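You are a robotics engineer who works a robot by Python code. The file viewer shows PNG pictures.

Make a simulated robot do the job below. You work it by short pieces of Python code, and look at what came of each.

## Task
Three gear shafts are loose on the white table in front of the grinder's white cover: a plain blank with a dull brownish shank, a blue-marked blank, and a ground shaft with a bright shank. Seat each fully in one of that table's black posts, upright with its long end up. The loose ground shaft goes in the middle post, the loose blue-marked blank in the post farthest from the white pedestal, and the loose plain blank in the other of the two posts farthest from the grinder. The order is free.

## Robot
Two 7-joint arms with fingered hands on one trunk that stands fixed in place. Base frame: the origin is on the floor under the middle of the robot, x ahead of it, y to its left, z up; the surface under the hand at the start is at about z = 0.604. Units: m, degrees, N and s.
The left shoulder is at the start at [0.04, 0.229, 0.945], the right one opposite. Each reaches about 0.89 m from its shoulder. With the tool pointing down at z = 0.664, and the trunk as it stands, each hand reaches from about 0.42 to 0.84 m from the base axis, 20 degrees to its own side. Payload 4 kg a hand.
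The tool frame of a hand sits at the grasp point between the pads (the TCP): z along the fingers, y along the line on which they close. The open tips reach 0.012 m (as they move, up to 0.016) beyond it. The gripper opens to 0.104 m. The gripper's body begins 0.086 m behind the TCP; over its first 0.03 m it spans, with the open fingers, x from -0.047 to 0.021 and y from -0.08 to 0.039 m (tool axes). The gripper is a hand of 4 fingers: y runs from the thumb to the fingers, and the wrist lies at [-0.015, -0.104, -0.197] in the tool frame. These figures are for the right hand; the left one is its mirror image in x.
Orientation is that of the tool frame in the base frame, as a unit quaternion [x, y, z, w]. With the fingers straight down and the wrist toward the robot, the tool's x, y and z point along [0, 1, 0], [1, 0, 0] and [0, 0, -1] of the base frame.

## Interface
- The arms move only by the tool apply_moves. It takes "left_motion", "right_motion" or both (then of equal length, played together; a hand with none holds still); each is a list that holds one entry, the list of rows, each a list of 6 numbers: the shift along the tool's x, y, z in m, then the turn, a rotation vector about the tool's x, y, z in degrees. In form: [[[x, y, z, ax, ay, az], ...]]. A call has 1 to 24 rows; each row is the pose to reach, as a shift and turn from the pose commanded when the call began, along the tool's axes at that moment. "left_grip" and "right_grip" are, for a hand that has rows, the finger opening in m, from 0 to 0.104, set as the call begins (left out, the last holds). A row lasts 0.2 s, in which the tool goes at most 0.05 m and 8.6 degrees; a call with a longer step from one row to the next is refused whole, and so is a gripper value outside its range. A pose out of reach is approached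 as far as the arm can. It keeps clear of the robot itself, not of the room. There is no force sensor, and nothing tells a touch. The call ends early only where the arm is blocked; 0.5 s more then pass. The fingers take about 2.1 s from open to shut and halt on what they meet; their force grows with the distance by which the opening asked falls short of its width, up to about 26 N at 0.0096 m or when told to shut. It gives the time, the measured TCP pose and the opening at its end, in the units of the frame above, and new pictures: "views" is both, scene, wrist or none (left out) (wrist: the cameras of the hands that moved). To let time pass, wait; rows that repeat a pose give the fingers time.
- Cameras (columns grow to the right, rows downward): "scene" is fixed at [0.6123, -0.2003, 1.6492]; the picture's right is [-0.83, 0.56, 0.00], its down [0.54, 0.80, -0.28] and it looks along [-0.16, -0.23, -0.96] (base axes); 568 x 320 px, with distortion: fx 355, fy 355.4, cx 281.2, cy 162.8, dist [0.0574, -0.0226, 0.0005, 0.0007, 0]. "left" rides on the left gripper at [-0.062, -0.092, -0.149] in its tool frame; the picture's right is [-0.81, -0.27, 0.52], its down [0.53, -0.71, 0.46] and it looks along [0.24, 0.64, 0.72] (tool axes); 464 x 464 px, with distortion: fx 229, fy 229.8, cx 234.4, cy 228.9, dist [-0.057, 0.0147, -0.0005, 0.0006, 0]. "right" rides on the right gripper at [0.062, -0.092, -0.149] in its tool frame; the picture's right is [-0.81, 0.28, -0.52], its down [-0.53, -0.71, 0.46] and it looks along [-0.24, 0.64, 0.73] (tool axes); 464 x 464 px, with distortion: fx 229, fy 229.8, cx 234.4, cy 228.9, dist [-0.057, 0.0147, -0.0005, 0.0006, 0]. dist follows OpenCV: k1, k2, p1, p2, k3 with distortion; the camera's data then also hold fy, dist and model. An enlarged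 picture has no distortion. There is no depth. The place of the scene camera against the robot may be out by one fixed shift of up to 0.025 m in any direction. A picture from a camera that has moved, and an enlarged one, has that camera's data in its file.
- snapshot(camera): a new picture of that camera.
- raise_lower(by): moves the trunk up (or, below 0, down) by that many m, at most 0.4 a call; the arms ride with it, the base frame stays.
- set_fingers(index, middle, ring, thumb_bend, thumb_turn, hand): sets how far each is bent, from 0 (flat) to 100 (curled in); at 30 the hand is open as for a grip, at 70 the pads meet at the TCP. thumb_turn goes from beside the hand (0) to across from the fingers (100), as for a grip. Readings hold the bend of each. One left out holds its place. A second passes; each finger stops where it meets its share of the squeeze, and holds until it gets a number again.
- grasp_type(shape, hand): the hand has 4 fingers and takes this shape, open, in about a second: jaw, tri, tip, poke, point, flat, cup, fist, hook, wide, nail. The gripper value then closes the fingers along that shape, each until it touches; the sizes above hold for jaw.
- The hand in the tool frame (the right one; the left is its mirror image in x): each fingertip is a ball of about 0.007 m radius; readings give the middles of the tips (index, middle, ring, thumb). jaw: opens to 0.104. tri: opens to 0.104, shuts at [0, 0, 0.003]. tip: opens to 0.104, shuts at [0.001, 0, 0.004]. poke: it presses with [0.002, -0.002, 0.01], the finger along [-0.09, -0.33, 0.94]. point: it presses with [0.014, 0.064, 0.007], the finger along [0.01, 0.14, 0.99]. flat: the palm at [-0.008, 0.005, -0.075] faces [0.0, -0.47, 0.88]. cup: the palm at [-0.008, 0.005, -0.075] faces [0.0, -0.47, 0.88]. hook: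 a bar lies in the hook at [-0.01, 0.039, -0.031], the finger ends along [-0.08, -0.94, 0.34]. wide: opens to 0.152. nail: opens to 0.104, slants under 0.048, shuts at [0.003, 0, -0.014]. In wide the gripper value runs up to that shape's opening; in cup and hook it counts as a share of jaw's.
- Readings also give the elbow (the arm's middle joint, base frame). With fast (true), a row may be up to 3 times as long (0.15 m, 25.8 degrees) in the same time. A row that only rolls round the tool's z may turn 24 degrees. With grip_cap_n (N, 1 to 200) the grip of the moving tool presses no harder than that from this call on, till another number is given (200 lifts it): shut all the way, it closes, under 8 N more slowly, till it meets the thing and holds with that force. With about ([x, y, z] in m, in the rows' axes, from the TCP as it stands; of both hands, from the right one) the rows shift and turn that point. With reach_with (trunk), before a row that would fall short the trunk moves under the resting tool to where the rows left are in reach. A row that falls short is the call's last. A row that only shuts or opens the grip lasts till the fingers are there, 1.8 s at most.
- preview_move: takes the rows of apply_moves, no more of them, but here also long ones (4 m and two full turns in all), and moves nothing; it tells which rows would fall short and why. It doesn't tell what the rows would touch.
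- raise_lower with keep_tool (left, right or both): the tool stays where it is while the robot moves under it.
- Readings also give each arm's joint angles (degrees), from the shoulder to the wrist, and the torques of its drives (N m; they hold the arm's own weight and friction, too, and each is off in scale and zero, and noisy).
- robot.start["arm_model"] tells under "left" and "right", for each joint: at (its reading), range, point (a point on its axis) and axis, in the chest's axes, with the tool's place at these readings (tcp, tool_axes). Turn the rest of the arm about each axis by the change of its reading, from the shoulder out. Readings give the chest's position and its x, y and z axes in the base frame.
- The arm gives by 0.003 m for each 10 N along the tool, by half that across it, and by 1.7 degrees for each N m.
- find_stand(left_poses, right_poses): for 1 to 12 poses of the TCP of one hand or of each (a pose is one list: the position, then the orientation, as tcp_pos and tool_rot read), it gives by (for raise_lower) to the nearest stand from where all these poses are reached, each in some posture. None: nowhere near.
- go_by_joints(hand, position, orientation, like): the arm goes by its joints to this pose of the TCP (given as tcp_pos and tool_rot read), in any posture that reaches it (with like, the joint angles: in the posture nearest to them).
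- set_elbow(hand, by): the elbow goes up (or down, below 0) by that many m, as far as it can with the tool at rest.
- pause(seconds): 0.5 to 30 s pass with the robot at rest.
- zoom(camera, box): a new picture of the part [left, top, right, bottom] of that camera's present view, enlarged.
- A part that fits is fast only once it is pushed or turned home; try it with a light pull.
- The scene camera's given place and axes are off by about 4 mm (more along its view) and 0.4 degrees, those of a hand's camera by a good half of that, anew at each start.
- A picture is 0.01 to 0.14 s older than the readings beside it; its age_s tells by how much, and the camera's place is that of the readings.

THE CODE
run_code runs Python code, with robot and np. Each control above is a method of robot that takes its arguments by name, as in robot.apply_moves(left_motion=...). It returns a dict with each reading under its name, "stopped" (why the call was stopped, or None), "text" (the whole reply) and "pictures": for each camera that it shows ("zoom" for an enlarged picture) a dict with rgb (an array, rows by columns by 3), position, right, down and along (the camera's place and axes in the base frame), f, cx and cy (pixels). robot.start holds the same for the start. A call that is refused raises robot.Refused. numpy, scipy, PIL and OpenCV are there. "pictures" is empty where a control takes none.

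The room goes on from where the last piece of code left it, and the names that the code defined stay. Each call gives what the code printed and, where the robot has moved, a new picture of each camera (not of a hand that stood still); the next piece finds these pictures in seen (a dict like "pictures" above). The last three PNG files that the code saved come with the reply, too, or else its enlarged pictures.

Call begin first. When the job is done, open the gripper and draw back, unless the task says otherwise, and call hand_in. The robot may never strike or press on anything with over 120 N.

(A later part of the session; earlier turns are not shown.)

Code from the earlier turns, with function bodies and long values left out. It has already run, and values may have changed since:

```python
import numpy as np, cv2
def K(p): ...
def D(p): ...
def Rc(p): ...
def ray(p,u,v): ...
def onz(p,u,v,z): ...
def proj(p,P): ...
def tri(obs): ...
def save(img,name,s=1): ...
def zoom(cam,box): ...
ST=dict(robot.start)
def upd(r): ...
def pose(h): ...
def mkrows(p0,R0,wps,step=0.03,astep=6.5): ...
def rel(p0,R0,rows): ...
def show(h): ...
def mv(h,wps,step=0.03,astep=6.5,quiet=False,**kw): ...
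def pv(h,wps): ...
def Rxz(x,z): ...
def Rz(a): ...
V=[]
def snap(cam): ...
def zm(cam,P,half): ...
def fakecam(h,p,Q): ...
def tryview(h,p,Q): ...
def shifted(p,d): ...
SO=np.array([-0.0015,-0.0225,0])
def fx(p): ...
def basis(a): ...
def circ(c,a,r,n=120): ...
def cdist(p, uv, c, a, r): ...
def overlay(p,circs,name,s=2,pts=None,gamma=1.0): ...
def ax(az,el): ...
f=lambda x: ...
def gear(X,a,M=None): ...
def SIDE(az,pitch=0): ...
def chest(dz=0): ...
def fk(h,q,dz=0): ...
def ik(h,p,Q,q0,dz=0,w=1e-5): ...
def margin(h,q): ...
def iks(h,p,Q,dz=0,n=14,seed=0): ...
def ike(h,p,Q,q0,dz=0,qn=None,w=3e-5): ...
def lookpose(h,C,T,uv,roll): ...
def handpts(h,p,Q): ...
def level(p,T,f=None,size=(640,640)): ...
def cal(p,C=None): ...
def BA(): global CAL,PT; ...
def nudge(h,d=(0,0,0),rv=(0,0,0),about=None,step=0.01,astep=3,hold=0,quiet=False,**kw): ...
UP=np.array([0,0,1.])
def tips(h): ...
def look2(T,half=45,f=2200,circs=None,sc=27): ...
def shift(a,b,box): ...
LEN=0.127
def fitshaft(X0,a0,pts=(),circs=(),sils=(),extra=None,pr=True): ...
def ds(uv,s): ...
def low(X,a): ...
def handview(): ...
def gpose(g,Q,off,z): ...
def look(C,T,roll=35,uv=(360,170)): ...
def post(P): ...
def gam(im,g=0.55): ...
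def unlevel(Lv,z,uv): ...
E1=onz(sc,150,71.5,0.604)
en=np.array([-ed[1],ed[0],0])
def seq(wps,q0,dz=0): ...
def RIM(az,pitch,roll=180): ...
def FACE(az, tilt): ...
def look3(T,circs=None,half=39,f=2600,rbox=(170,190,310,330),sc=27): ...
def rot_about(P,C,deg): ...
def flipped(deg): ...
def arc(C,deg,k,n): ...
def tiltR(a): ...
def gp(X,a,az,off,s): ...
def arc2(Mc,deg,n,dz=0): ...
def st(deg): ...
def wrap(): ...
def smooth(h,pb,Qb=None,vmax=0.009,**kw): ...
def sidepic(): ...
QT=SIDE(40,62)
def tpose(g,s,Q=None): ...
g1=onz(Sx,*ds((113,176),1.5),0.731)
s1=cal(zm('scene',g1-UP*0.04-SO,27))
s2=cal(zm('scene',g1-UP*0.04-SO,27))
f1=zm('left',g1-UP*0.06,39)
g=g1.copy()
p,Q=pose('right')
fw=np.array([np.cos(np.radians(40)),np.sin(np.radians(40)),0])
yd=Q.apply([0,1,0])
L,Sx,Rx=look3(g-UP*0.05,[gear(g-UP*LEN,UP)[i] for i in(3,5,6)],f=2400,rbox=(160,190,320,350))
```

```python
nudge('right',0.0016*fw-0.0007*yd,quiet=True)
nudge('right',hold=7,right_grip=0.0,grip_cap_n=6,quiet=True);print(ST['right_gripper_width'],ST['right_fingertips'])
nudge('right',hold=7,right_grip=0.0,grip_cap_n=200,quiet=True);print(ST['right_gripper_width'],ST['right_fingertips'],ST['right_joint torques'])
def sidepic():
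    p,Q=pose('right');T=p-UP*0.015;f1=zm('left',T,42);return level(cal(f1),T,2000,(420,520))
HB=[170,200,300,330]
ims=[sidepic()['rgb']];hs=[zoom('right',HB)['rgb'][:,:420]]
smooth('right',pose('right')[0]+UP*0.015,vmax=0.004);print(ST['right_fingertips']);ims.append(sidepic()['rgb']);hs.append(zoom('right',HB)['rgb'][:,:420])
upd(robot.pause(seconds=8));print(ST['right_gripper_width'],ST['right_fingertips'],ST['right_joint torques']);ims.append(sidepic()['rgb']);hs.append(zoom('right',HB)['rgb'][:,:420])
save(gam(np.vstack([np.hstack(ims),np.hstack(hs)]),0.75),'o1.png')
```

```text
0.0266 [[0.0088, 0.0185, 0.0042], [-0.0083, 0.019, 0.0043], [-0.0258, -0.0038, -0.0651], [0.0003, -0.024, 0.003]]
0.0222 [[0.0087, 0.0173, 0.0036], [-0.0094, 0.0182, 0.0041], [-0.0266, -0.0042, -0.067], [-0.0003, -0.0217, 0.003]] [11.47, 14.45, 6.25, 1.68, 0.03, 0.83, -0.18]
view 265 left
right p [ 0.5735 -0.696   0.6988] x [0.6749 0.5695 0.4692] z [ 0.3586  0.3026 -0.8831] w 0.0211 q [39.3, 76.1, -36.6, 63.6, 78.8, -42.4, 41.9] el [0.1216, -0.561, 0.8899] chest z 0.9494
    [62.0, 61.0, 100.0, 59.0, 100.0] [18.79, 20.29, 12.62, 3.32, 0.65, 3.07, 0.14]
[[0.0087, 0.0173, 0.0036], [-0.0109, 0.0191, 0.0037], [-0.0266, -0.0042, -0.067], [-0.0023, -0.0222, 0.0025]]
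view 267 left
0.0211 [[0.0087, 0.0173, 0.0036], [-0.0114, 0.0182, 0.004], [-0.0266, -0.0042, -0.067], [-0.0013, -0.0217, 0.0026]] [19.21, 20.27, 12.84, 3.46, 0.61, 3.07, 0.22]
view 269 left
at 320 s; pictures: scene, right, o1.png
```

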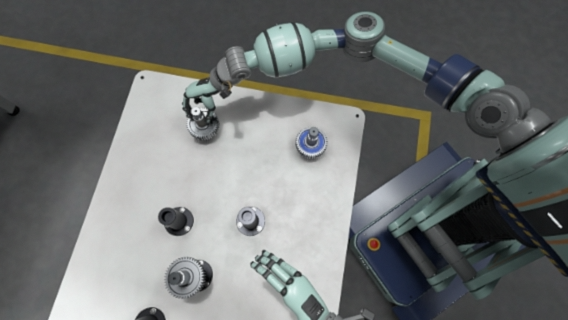

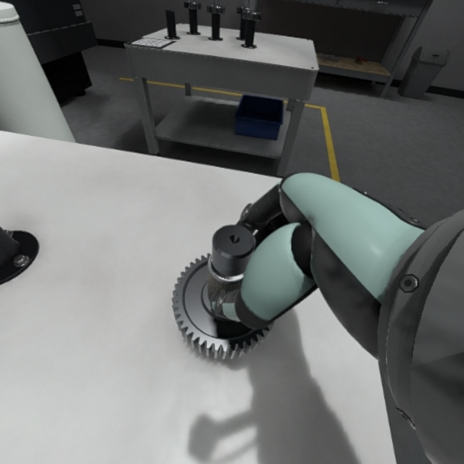

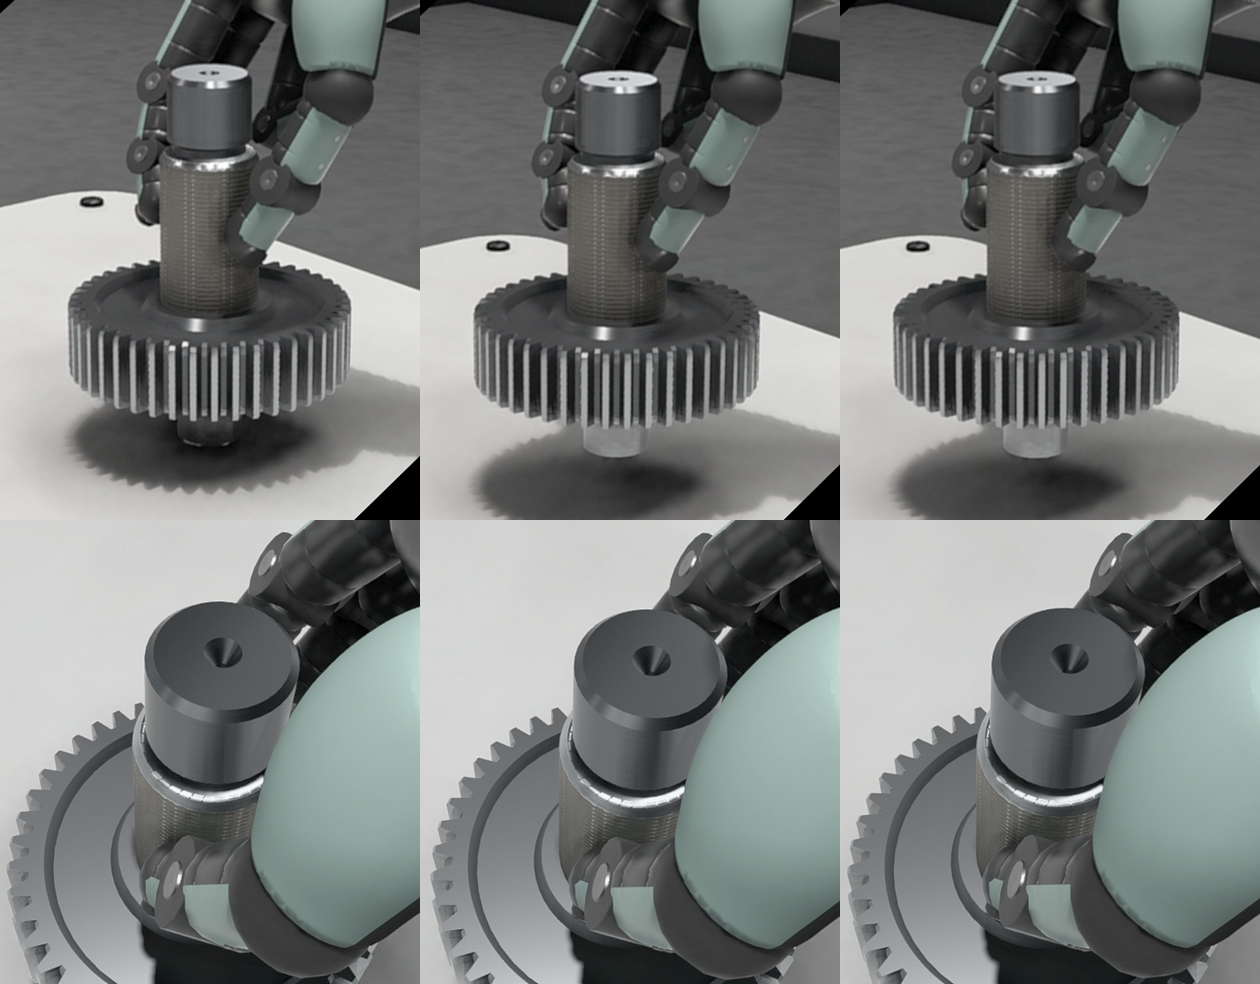

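```python
p,Q=look([0.54,-0.04,0.79],PT['P2']);pv('left',(p,Q));mv('left',(p,Q))
pv('right',[([0.70,-0.60,0.70],QT),([0.70,-0.60,0.825],QT),tpose(PT['P2'],0.822),tpose(PT['P2'],0.772)])
hs=[zoom('right',HB)['rgb']]
smooth('right',[0.70,-0.60,0.705],vmax=0.009);print(ST['right_fingertips']);hs.append(zoom('right',HB)['rgb'])
save(np.hstack(hs),'o1.png')
```

```text
left tcp [ 0.708  -0.118   0.7791] minz 0.7148280552561079
every row is in reach
left fingertips at the last pose, as now bent (base frame): [[0.722, -0.157, 0.819], [0.735, -0.146, 0.824], [0.744, -0.134, 0.832], [0.689, -0.081, 0.736]]
left p [ 0.7069 -0.1175  0.7799] x [0.6908 0.673  0.2644] z [ 0.6522 -0.4221 -0.6296] w 0.1037 q [52.6, 8.1, -49.0, 79.0, 34.0, -22.7, -6.4] el [0.3274, 0.2531, 0.7572] chest z 0.9494
every row is in reach
right fingertips at the last pose, as now bent (base frame): [[0.804, -0.502, 0.775], [0.792, -0.513, 0.766], [0.742, -0.525, 0.821], [0.773, -0.477, 0.772]]
right p [ 0.7014 -0.6003  0.7053] x [0.6746 0.5714 0.4675] z [ 0.3565  0.3024 -0.884 ] w 0.0206 q [59.2, 54.6, -40.8, 52.3, 56.2, -51.0, 49.6] el [0.2359, -0.497, 0.8572] chest z 0.9494
    [61.0, 62.0, 100.0, 58.0, 100.0] [27.58, 10.11, 10.13, 7.57, 0.36, 3.07, 0.21]
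[[0.008, 0.0183, 0.0035], [-0.0079, 0.0187, 0.0044], [-0.0266, -0.0042, -0.067], [-0.0001, -0.0222, 0.0029]]
at 327 s; pictures: scene, right, left, o1.png
```

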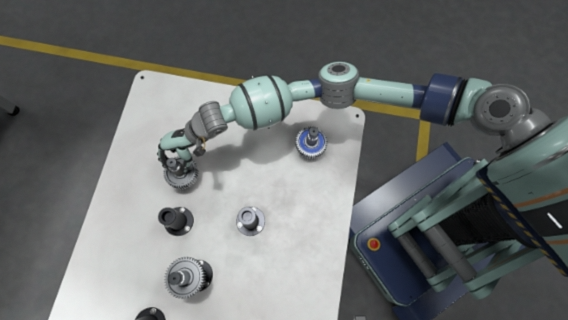

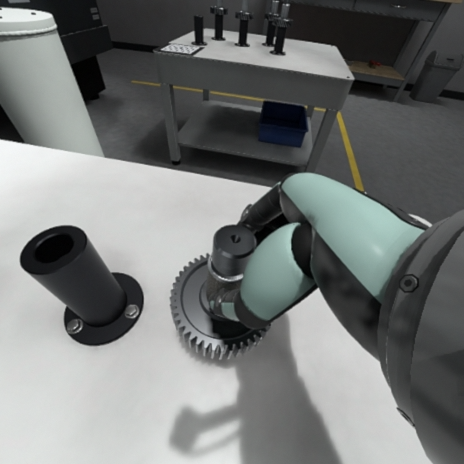

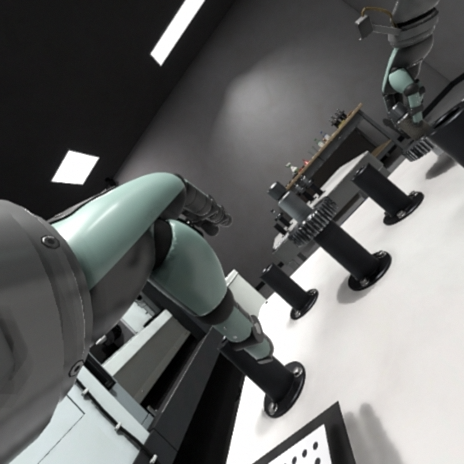

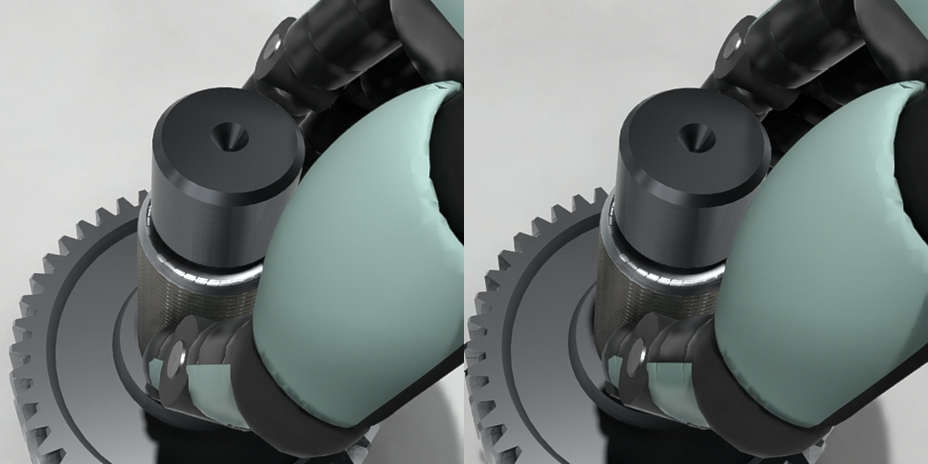

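```python
smooth('right',[0.701,-0.60,0.828],vmax=0.009);hs=[zoom('right',HB)['rgb']]
smooth('right',tpose(PT['P2'],0.822)[0],vmax=0.009);print(ST['right_fingertips']);hs.append(zoom('right',HB)['rgb'])
P=PT['P2']
L,Sx,Rx=look3(P+UP*0.065,None,half=50,f=1900,rbox=(150,210,310,370))
```

```text
right p [ 0.7004 -0.5995  0.8272] x [0.6759 0.5714 0.4655] z [ 0.3547  0.3014 -0.8851] w 0.0205 q [73.5, 56.1, -42.5, 54.1, 55.9, -64.9, 48.6] el [0.2454, -0.5031, 0.9066] chest z 0.9451
    [61.0, 61.0, 100.0, 58.0, 100.0] [26.99, 4.57, 9.44, 8.08, 0.32, 3.14, 0.27]
right p [ 0.7863 -0.4949  0.825 ] x [0.6758 0.5719 0.4649] z [ 0.3554  0.2997 -0.8854] w 0.0203 q [80.4, 39.2, -46.2, 43.0, 45.4, -63.7, 55.2] el [0.3204, -0.4294, 0.9192] chest z 0.9451
    [61.0, 62.0, 100.0, 58.0, 100.0] [32.87, -0.18, 7.7, 8.8, 0.11, 3.03, 0.2]
[[0.008, 0.0183, 0.0035], [-0.01, 0.0184, 0.0042], [-0.0266, -0.0042, -0.067], [0.0009, -0.022, 0.0023]]
view 271 left
view 273 scene
at 336 s; pictures: scene, right, o1.png, o2.png, o3.png
```

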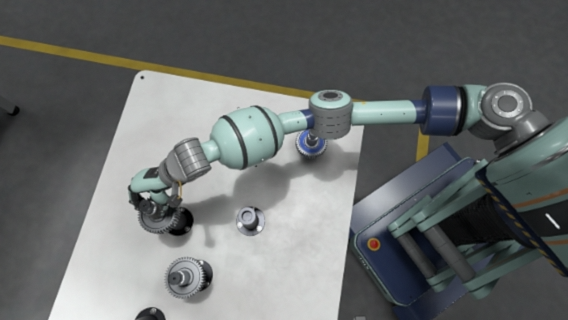

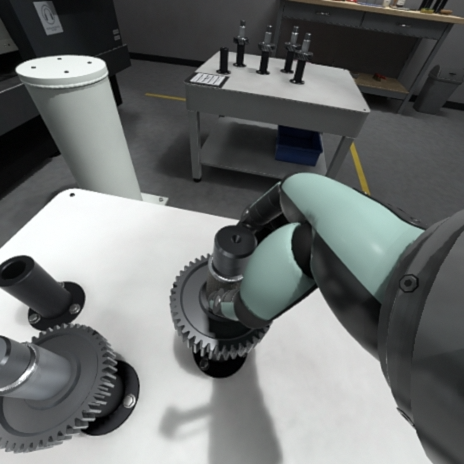

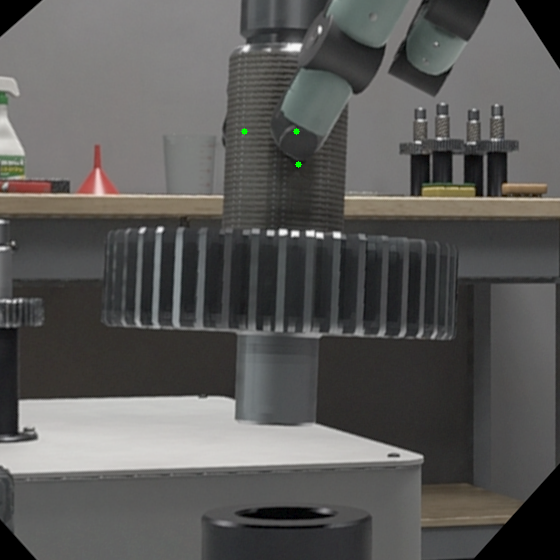

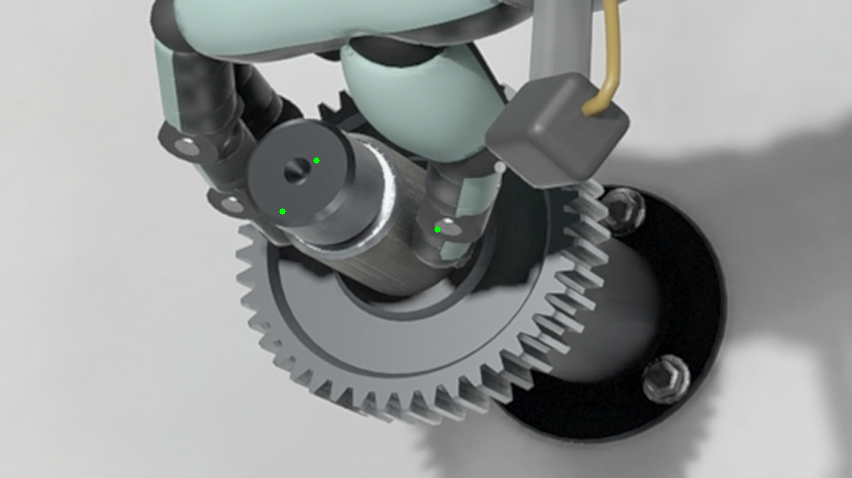

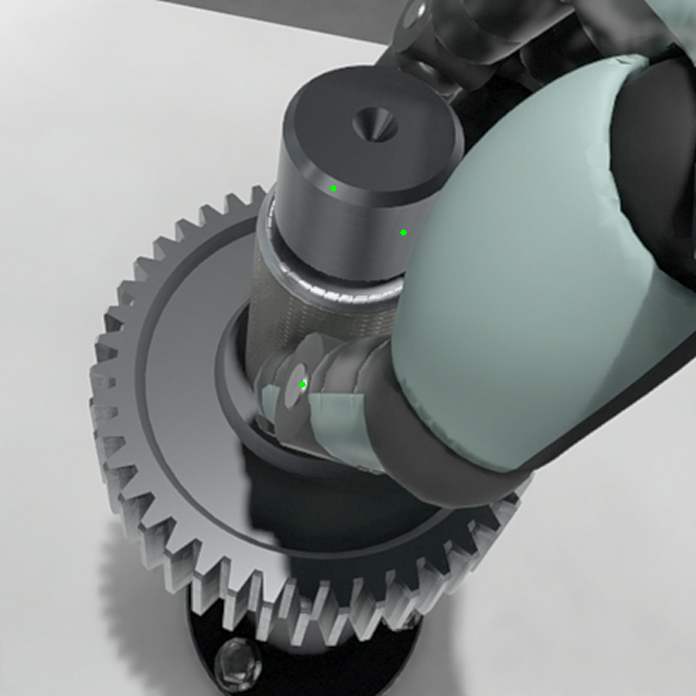

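```python
LEN=0.128
MOD=[(0,0.0107),(0.025,0.0107),(0.025,0.047),(0.05,0.047),(0.052,0.0162),(0.1,0.0162),(LEN,0.014)]
X,a=fitshaft(P+[0,0,0.023],UP,pts=[(Sx,LEN,ds((297,171),1.5)),(Rx,LEN,ds((376,124),1.5)),(L,0,(275.5,421))],
  circs=[(Sx,0.05,0.047,ds([(236,256),(241,300),(259,343),(291,378),(332,400),(377,409),(422,403),(466,385),(507,355),(545,315),(570,270)],1.5)),
         (Rx,0.05,0.047,ds([(252,187),(203,206),(155,243),(117,290),(95,345),(91,405),(105,470),(143,533),(197,575),(262,600),(330,602),(396,586),(456,552)],1.5))],
  sils=[(L,0.0107,[(238,345),(235,415),(320,345),(316,415)]),(L,0.0162,[(229,60),(224,220),(345,220),(348,120)]),(L,0.047,[(106,245),(103,315),(458,255),(455,325)])])
overlay(L,gear(X,a)+post(P),'o1.png',s=1.5,gamma=0.7);overlay(Sx,[gear(X,a)[i] for i in(2,3,6)]+post(P)+[(P*[1,1,0]+UP*0.608,UP,0.042)],'o2.png',s=1.5,gamma=0.6);overlay(Rx,[gear(X,a)[i] for i in(2,3,6)]+[(P*[1,1,0]+UP*0.608,UP,0.042)],'o3.png',s=1.5,gamma=0.6)
print(X-P)
```

```text
stub [ 0.786  -0.4876  0.746 ] axis [-0.0053 -0.0493  0.9988] tilt 2.8 az -96 res [-0.3 -0.7 -1.8 -0.  -0.2 -0.2 -0.1  0.5  1.3  1.7  1.7  1.8  0.9 -0.  -0.9 -0.5  0.1 -0.2 -0.2 -0.5 -0.2  0.   0.   0.5  1.   0.6  0.2 -1.  -1.7
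 -2.  -0.2  0.1  1.   0.5 -1.  -0.9  1.3  1.4 -0.1  0.1  1.2  0.9]
[-0.0006  0.0041  0.027 ]
at 336 s; pictures: o1.png, o2.png, o3.png
```

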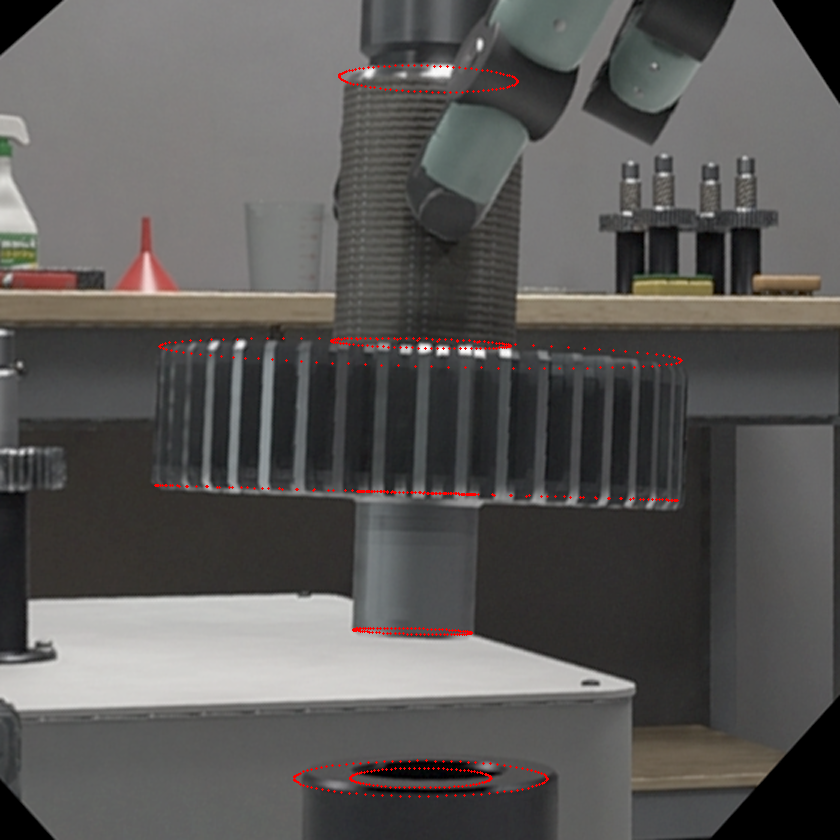

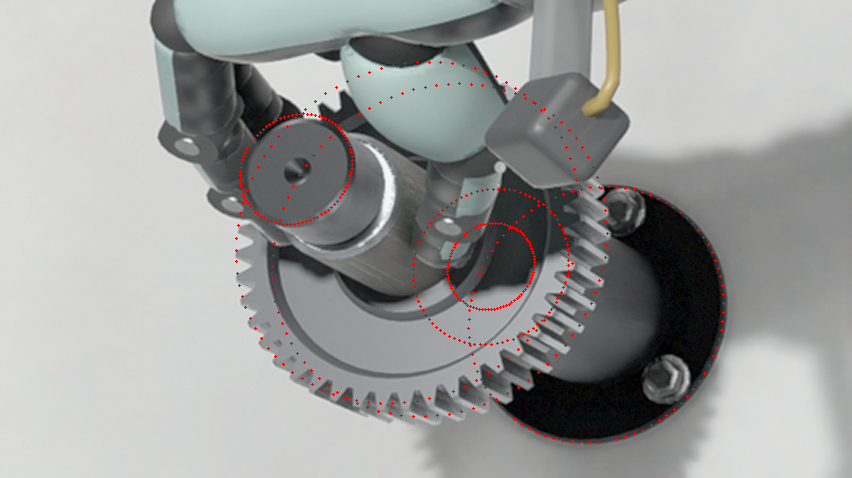

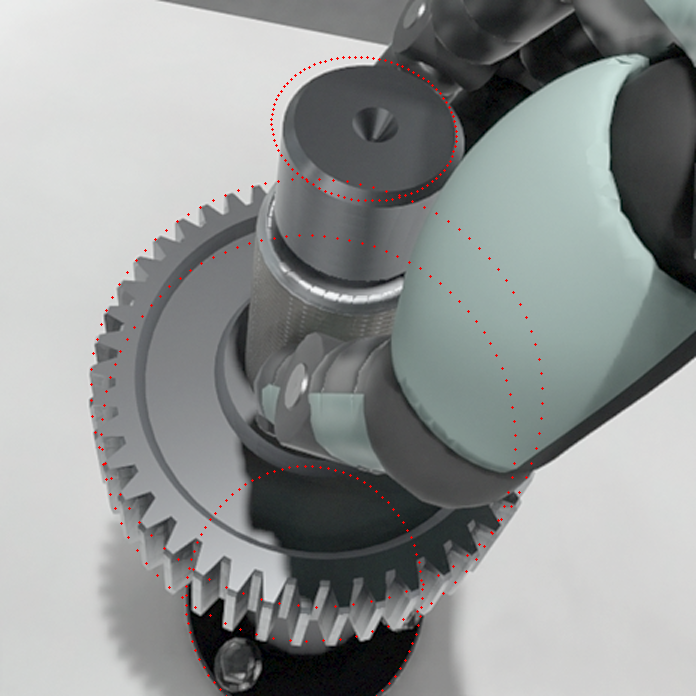

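```python
nudge('right',[-0.0003,-0.0046,-0.020],rv=[-3.0,0.45,0],about=X,step=0.003,astep=0.6)
ref=[(P+UP*(0.007+s),UP,r_) for s,r_ in[(0,0.0107),(0.05,0.047),(LEN,0.014)]]
L,Sx,Rx=look3(P+UP*0.04,ref,half=39,f=2400,rbox=(150,210,310,370))
```

```text
right p [ 0.7855 -0.4951  0.8061] x [0.6816 0.5936 0.4279] z [ 0.3481  0.2513 -0.9031] w 0.0203 q [78.1, 39.4, -47.7, 44.5, 43.3, -62.0, 56.5] el [0.3197, -0.4292, 0.9115] chest z 0.9501
view 275 left
view 277 scene
at 338 s; pictures: scene, right, o1.png, o2.png, o3.png
```

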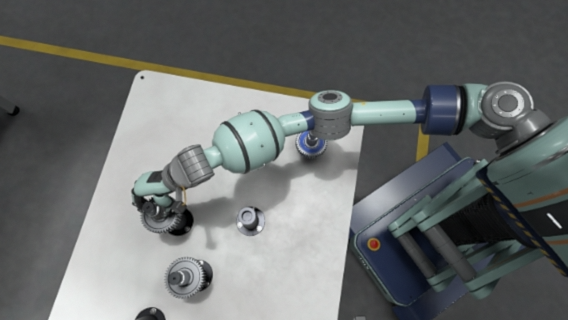

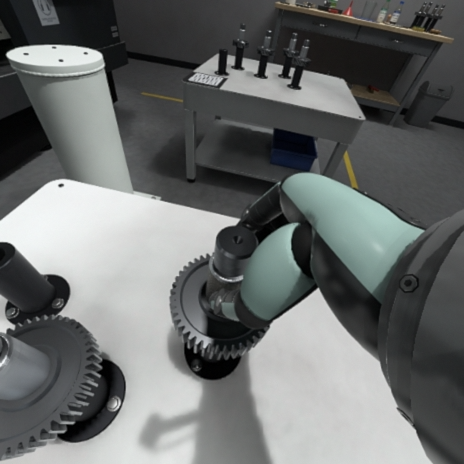

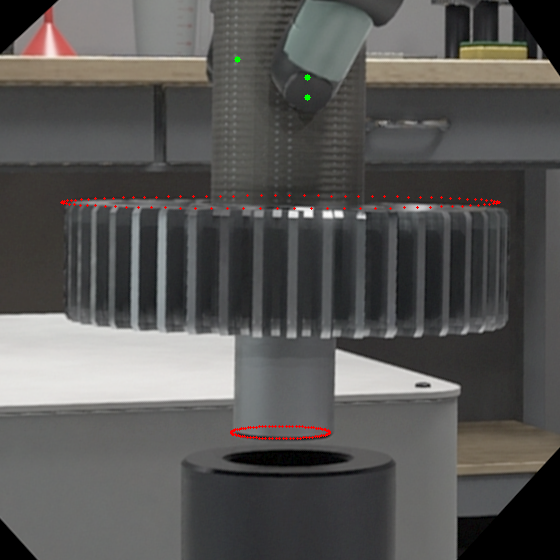

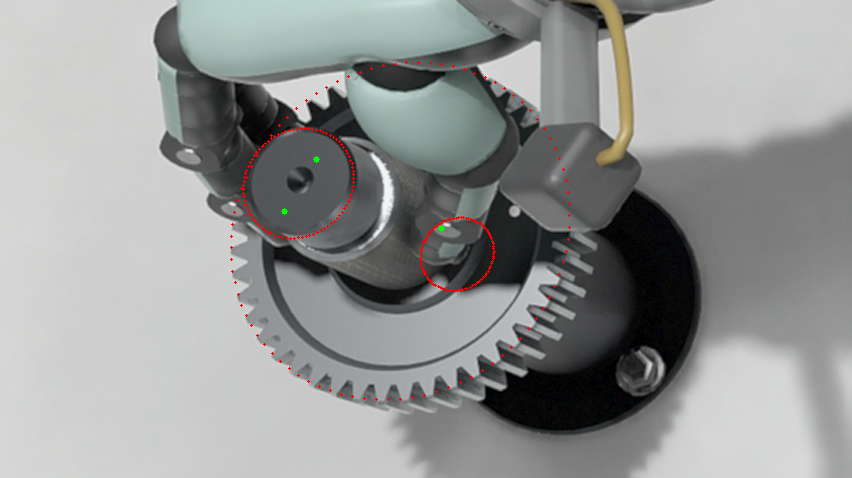

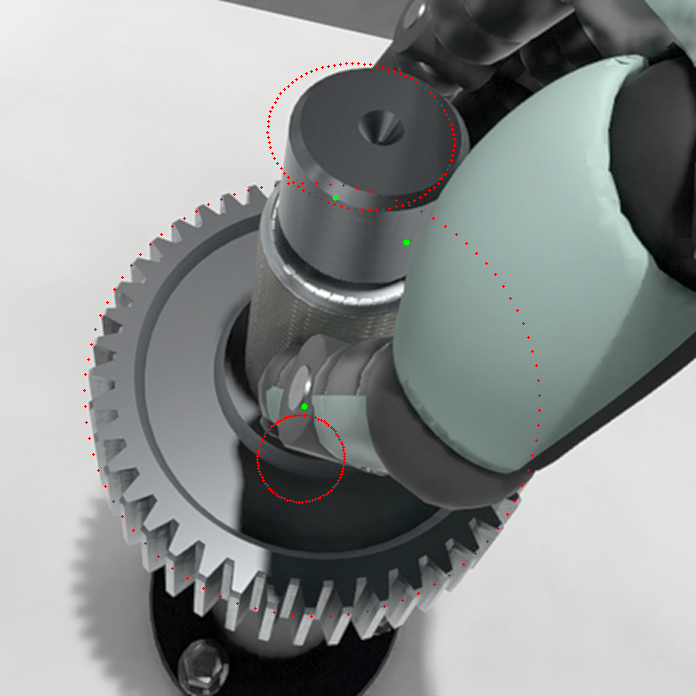

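```python
nudge('right',[-0.0008,-0.0004,-0.001],quiet=True)
nudge('right',[0,0,-0.015],step=0.003);print(ST['right_joint torques'],ST['right_fingertips'])
L,Sx,Rx=look3(P+UP*0.03,None,half=39,f=2400,rbox=(150,210,310,370))
```

```text
right p [ 0.7847 -0.4953  0.791 ] x [0.6805 0.594  0.429 ] z [ 0.3463  0.2552 -0.9027] w 0.0197 q [76.2, 39.8, -47.4, 45.2, 43.0, -60.8, 57.2] el [0.3181, -0.4309, 0.9038] chest z 0.9501
[32.98, 1.36, 7.73, 8.88, -0.25, 3.08, 0.13] [[0.008, 0.0183, 0.0035], [-0.01, 0.0184, 0.0042], [-0.0266, -0.0042, -0.067], [-0.0015, -0.0225, 0.0025]]
view 279 left
view 281 scene
at 340 s; pictures: scene, right, o1.png, o2.png, o3.png
```

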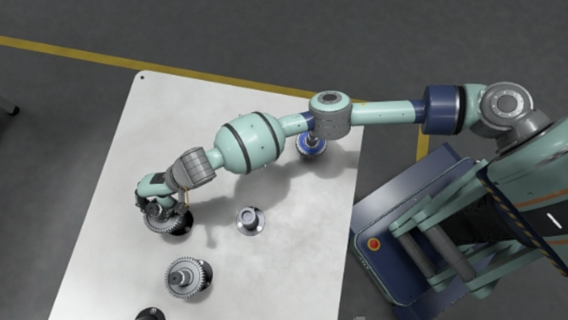

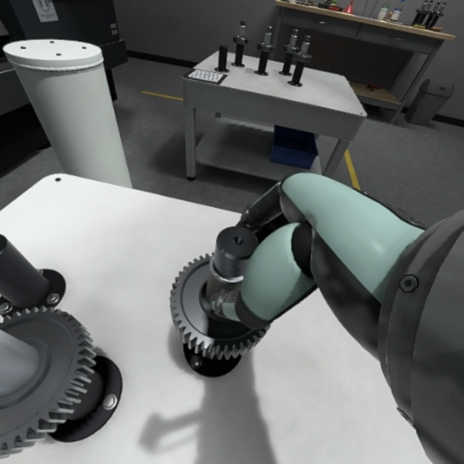

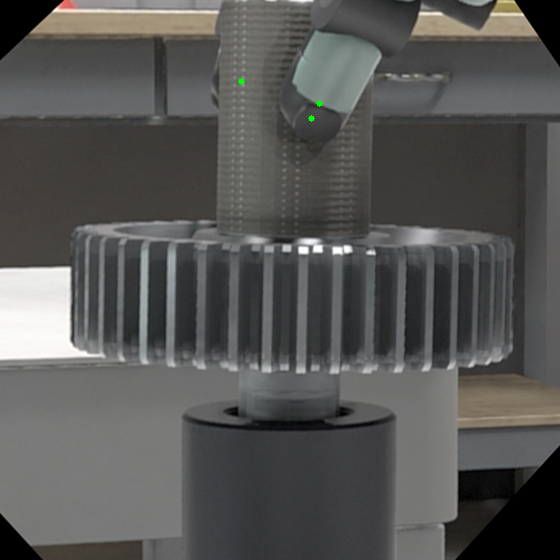

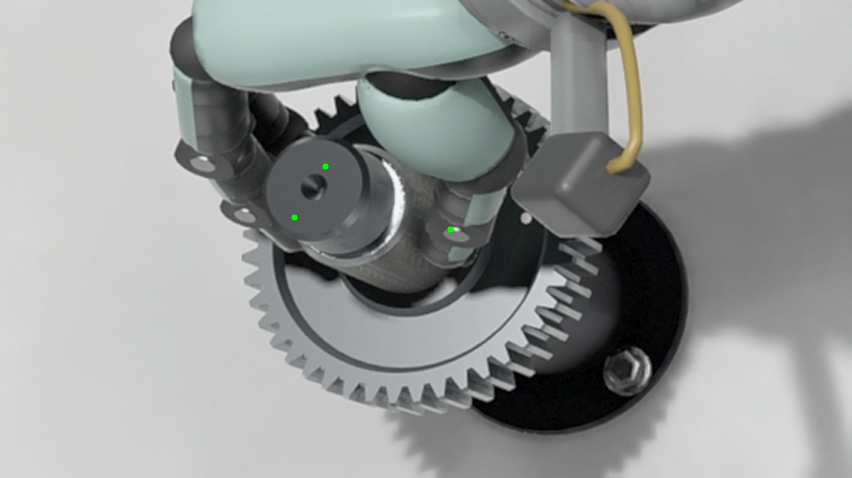

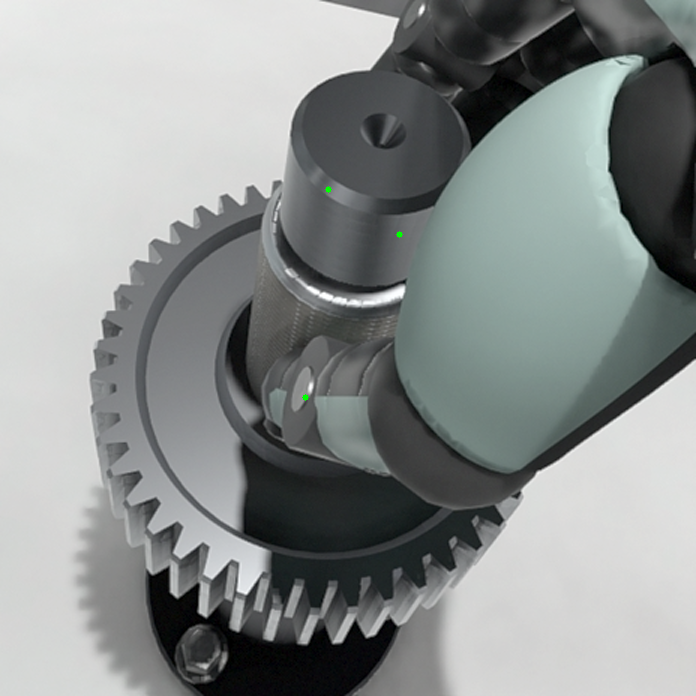

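```python
nudge('right',[0.0004,0.0002,-0.012],step=0.003);print(ST['right_joint torques'])
nudge('right',[0,0,-0.006],step=0.002);print(ST['right_joint torques'])
if ST['right_joint torques'][5]>2.3:
    nudge('right',[0,0,-0.003],step=0.002);print(ST['right_joint torques'])
L,Sx,Rx=look3(P+UP*0.03,[gear(P-UP*0.025,UP)[i] for i in(2,3,6)],half=39,f=2400,rbox=(150,210,310,370))
```

```text
right p [ 0.7859 -0.4955  0.7775] x [0.6805 0.594  0.429 ] z [ 0.3463  0.2552 -0.9027] w 0.0197 q [75.0, 39.7, -47.2, 45.2, 42.8, -59.7, 57.6] el [0.3146, -0.4322, 0.8997] chest z 0.9501
[32.45, 2.51, 7.6, 9.07, -0.24, 3.08, 0.16]
right p [ 0.7841 -0.4935  0.7755] x [0.6769 0.5979 0.4294] z [ 0.3489  0.253  -0.9024] w 0.0197 q [74.6, 39.6, -47.1, 45.2, 42.7, -59.3, 57.7] el [0.3168, -0.4309, 0.8985] chest z 0.9492
[28.52, 2.31, 6.35, 6.31, -0.46, 2.42, 0.09]
right p [ 0.785  -0.4939  0.7761] x [0.6785 0.5942 0.432 ] z [ 0.3506  0.2548 -0.9012] w 0.0199 q [74.5, 39.6, -47.1, 45.2, 42.6, -59.1, 57.6] el [0.3173, -0.4298, 0.8935] chest z 0.9485
[24.09, 2.82, 4.89, 5.22, -0.29, 1.12, -0.08]
view 283 left
view 285 scene
at 343 s; pictures: scene, right, o1.png, o2.png, o3.png
```

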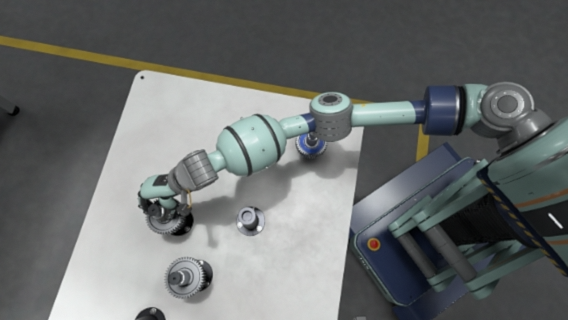

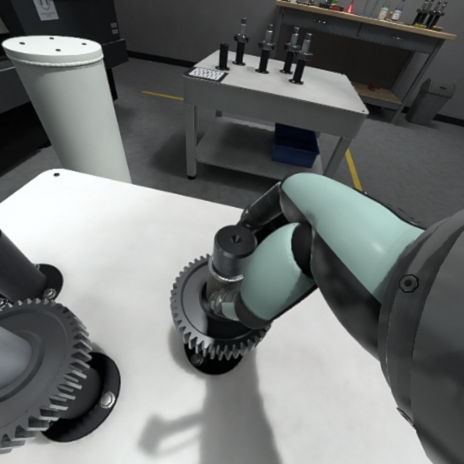

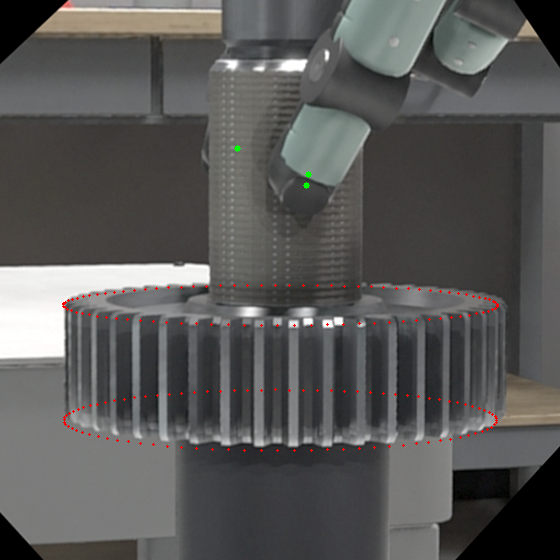

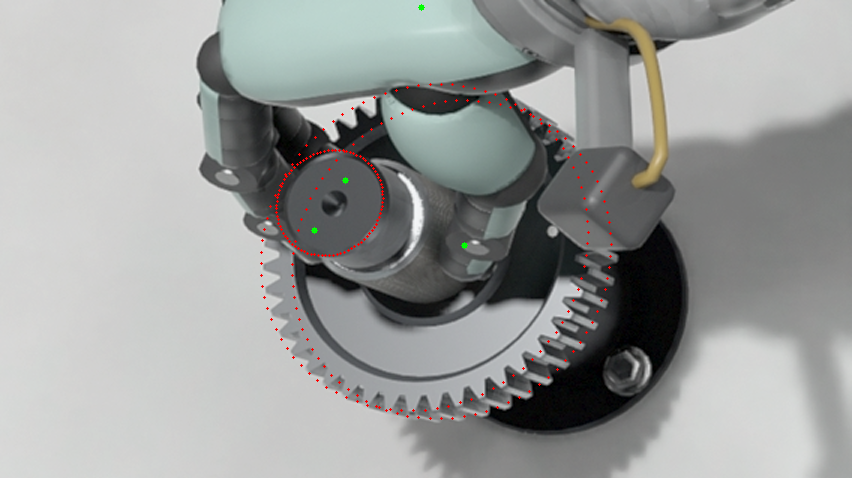

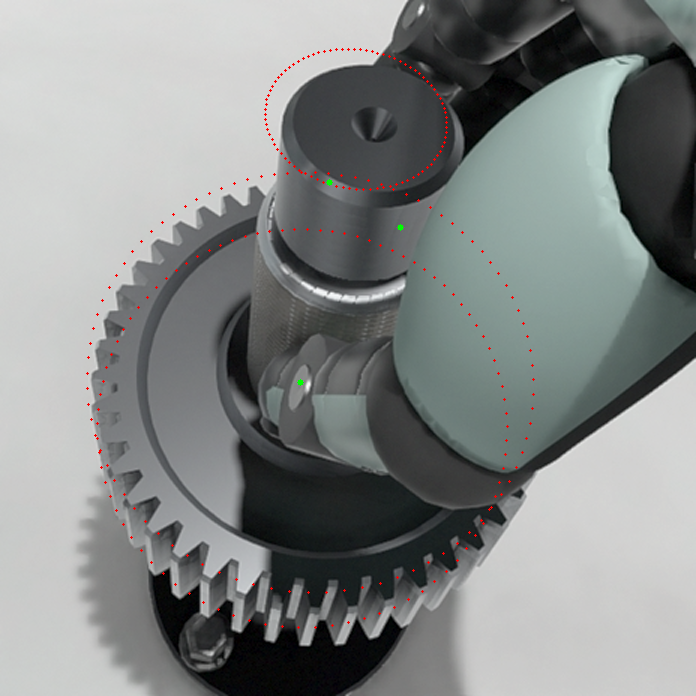

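```python
nudge('right',hold=8,right_grip=0.07);print(ST['right_joint torques'])
nudge('right',UP*0.10,step=0.012)
gb=PT['blue'].copy()
seq([tpose(gb,0.80),tpose(gb,0.682),tpose([0.5,-0.42],0.70),tpose(PT['P1'],0.82),tpose(PT['P1'],0.772)],[45,96,-40,110,80,-50,60])
pv('right',[([0.55,-0.50,0.88],QT),tpose(gb,0.82),tpose(gb,0.682)])
mv('right',[([0.55,-0.50,0.88],QT),tpose(gb,0.83)],right_grip=0.065)
L,Sx=look2(PT['P2']+UP*0.04,half=39,f=2400,circs=[gear(PT['P2']-UP*0.025,UP)[i] for i in(2,3,6)])
```

```text
right p [ 0.7859 -0.4936  0.7708] x [0.6792 0.5946 0.4304] z [ 0.3489  0.2543 -0.902 ] w 0.0686 q [74.2, 39.2, -47.0, 44.2, 42.6, -58.4, 57.4] el [0.3149, -0.4287, 0.8939] chest z 0.9485
[21.02, 2.22, 3.77, 5.07, -0.19, 0.88, -0.15]
right p [ 0.7839 -0.4954  0.8703] x [0.6809 0.5927 0.4302] z [ 0.3491  0.2537 -0.9021] w 0.0686 q [84.8, 37.3, -45.6, 40.7, 42.0, -67.0, 52.7] el [0.3299, -0.4222, 0.9474] chest z 0.9499
[ 0.334 -0.468  0.803] [ 81. 123. -80. 143.  62. -54.  91.] e 0.000 m 1 el [-0.12 -0.53  0.98] wr [ 0.19 -0.46  0.97]
[ 0.334 -0.468  0.685] [ 66. 117. -97. 139.  24. -39. 119.] e 0.000 m 5 el [-0.08 -0.55  1.  ] wr [ 0.19 -0.46  0.85]
[ 0.499 -0.421  0.703] [  6.  80. -15. 123.  38. -63. 105.] e 0.000 m 21 el [ 0.08 -0.57  0.89] wr [ 0.35 -0.41  0.87]
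[ 0.611 -0.376  0.823] [ 81.  67. -72. 106.  51. -75. 100.] e 0.000 m 38 el [ 0.2  -0.53  0.93] wr [ 0.46 -0.36  0.99]
[ 0.611 -0.376  0.775] [ 69.  66. -65. 107.  46. -73. 101.] e 0.000 m 37 el [ 0.2  -0.53  0.9 ] wr [ 0.46 -0.36  0.94]
every row is in reach
right fingertips at the last pose, as now bent (base frame): [[0.37, -0.494, 0.682], [0.358, -0.504, 0.674], [0.294, -0.493, 0.718], [0.309, -0.434, 0.678]]
right p [ 0.3345 -0.4666  0.8296] x [0.6764 0.5646 0.4729] z [ 0.366   0.2995 -0.8811] w 0.0657 q [62.9, 130.6, -64.4, 143.5, 68.4, -43.5, 93.7] el [-0.1334, -0.5066, 1.0557] chest z 0.9494
view 287 left
view 289 scene
at 353 s; pictures: scene, right, o1.png, o2.png
```

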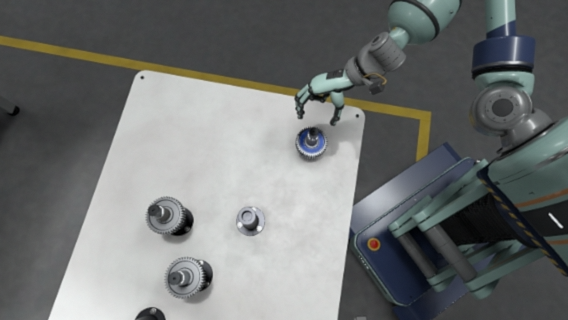

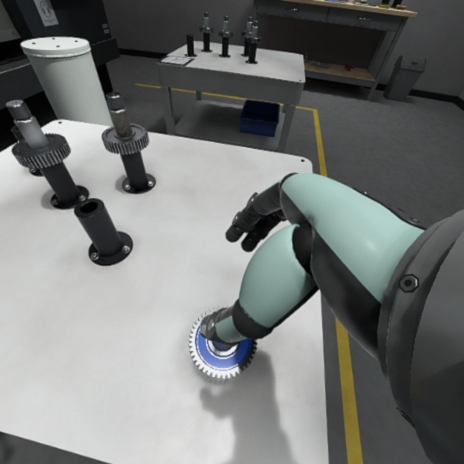

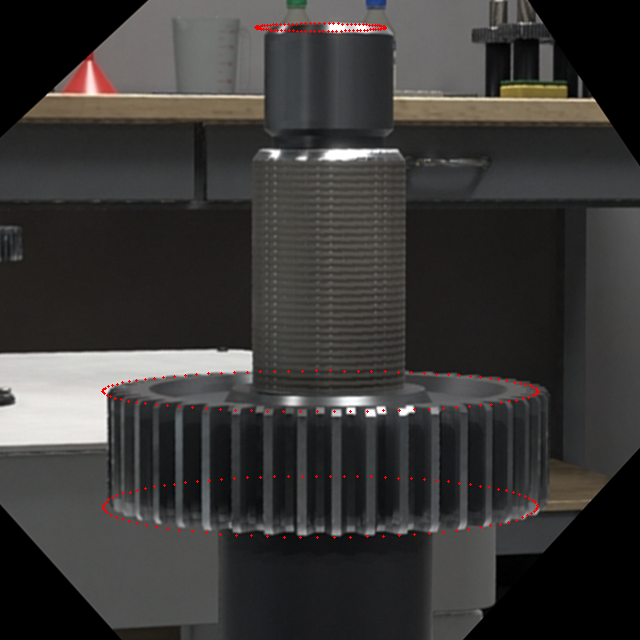

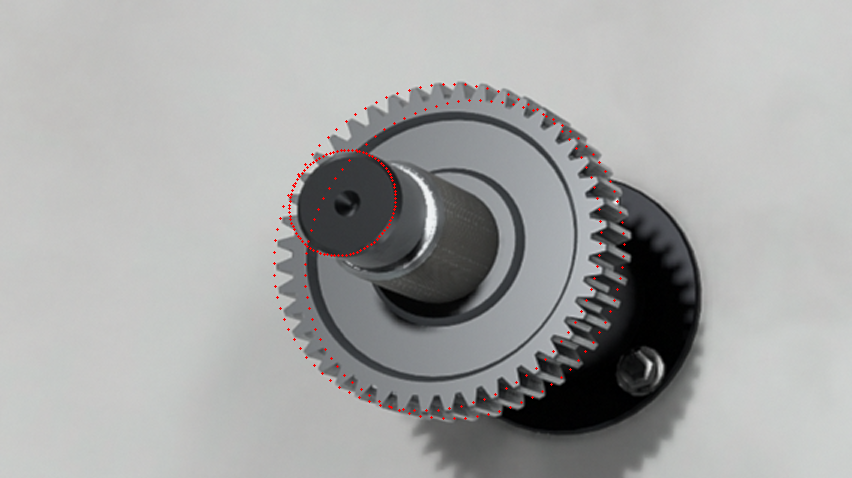

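```python
QT=SIDE(82,66)
seq([tpose(gb,0.80),tpose(gb,0.682),tpose([0.5,-0.42],0.70),tpose(PT['P1'],0.82),tpose(PT['P1'],0.772)],[60,120,-60,130,90,-50,40])
pv('right',[tpose(gb,0.80),tpose(gb,0.682),tpose([0.5,-0.43],0.70),tpose([0.5,-0.43],0.82),tpose(PT['P1'],0.82),tpose(PT['P1'],0.772)])
mv('right',tpose(gb,0.80),astep=5)
p,Q=look([0.48,0.02,0.80],[0.335,-0.467,0.68]);mv('left',(p,Q))
mv('right',tpose(gb,0.755),step=0.012)
L,Sx,Rx=look3(gb-UP*0.03,[gear(gb-UP*0.127,UP)[i] for i in(3,5,6)],f=2000,rbox=(150,220,310,380))
```

```text
[ 0.335 -0.468  0.803] [ 87. 119. -83. 124. 106. -51.  17.] e 0.000 m 20 el [-0.1  -0.55  0.96] wr [ 0.22 -0.55  0.98]
[ 0.335 -0.468  0.685] [ 65. 115. -91. 122. 108. -23.   7.] e 0.000 m 22 el [-0.07 -0.56  1.  ] wr [ 0.22 -0.55  0.86]
[ 0.5   -0.422  0.703] [ 17.  86. -25. 107.  85. -40.  34.] e 0.000 m 37 el [ 0.08 -0.57  0.92] wr [ 0.38 -0.5   0.88]
[ 0.613 -0.376  0.823] [ 74.  66. -60.  90.  83. -62.  37.] e 0.000 m 53 el [ 0.2  -0.54  0.92] wr [ 0.5  -0.45  1.  ]
[ 0.613 -0.376  0.775] [ 64.  66. -55.  90.  80. -58.  36.] e 0.000 m 54 el [ 0.19 -0.53  0.89] wr [ 0.5  -0.45  0.95]
every row is in reach
right fingertips at the last pose, as now bent (base frame): [[0.653, -0.373, 0.774], [0.651, -0.388, 0.767], [0.6, -0.42, 0.814], [0.573, -0.369, 0.772]]
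right p [ 0.3332 -0.4704  0.8036] x [0.1224 0.9078 0.4011] z [ 0.0559  0.3972 -0.916 ] w 0.0657 q [70.3, 122.9, -73.6, 124.7, 116.1, -42.6, 10.0] el [-0.1101, -0.5348, 1.0072] chest z 0.9467
left tcp [ 0.5435 -0.1525  0.7751] minz 0.7143525218589908
left p [ 0.5439 -0.1541  0.7741] x [ 0.9541 -0.0478  0.2958] z [ 0.1814 -0.6938 -0.6969] w 0.1037 q [60.7, 16.4, -61.8, 83.5, 116.5, -40.5, -74.3] el [0.3421, 0.2992, 0.7939] chest z 0.9479
right p [ 0.3379 -0.4676  0.7573] x [0.1257 0.9022 0.4127] z [ 0.0531  0.4093 -0.9109] w 0.0657 q [68.7, 121.0, -81.0, 124.6, 113.8, -35.2, 7.9] el [-0.0975, -0.5395, 1.0107] chest z 0.9479
view 291 left
view 293 scene
at 359 s; pictures: scene, right, left, o1.png, o2.png, o3.png
```

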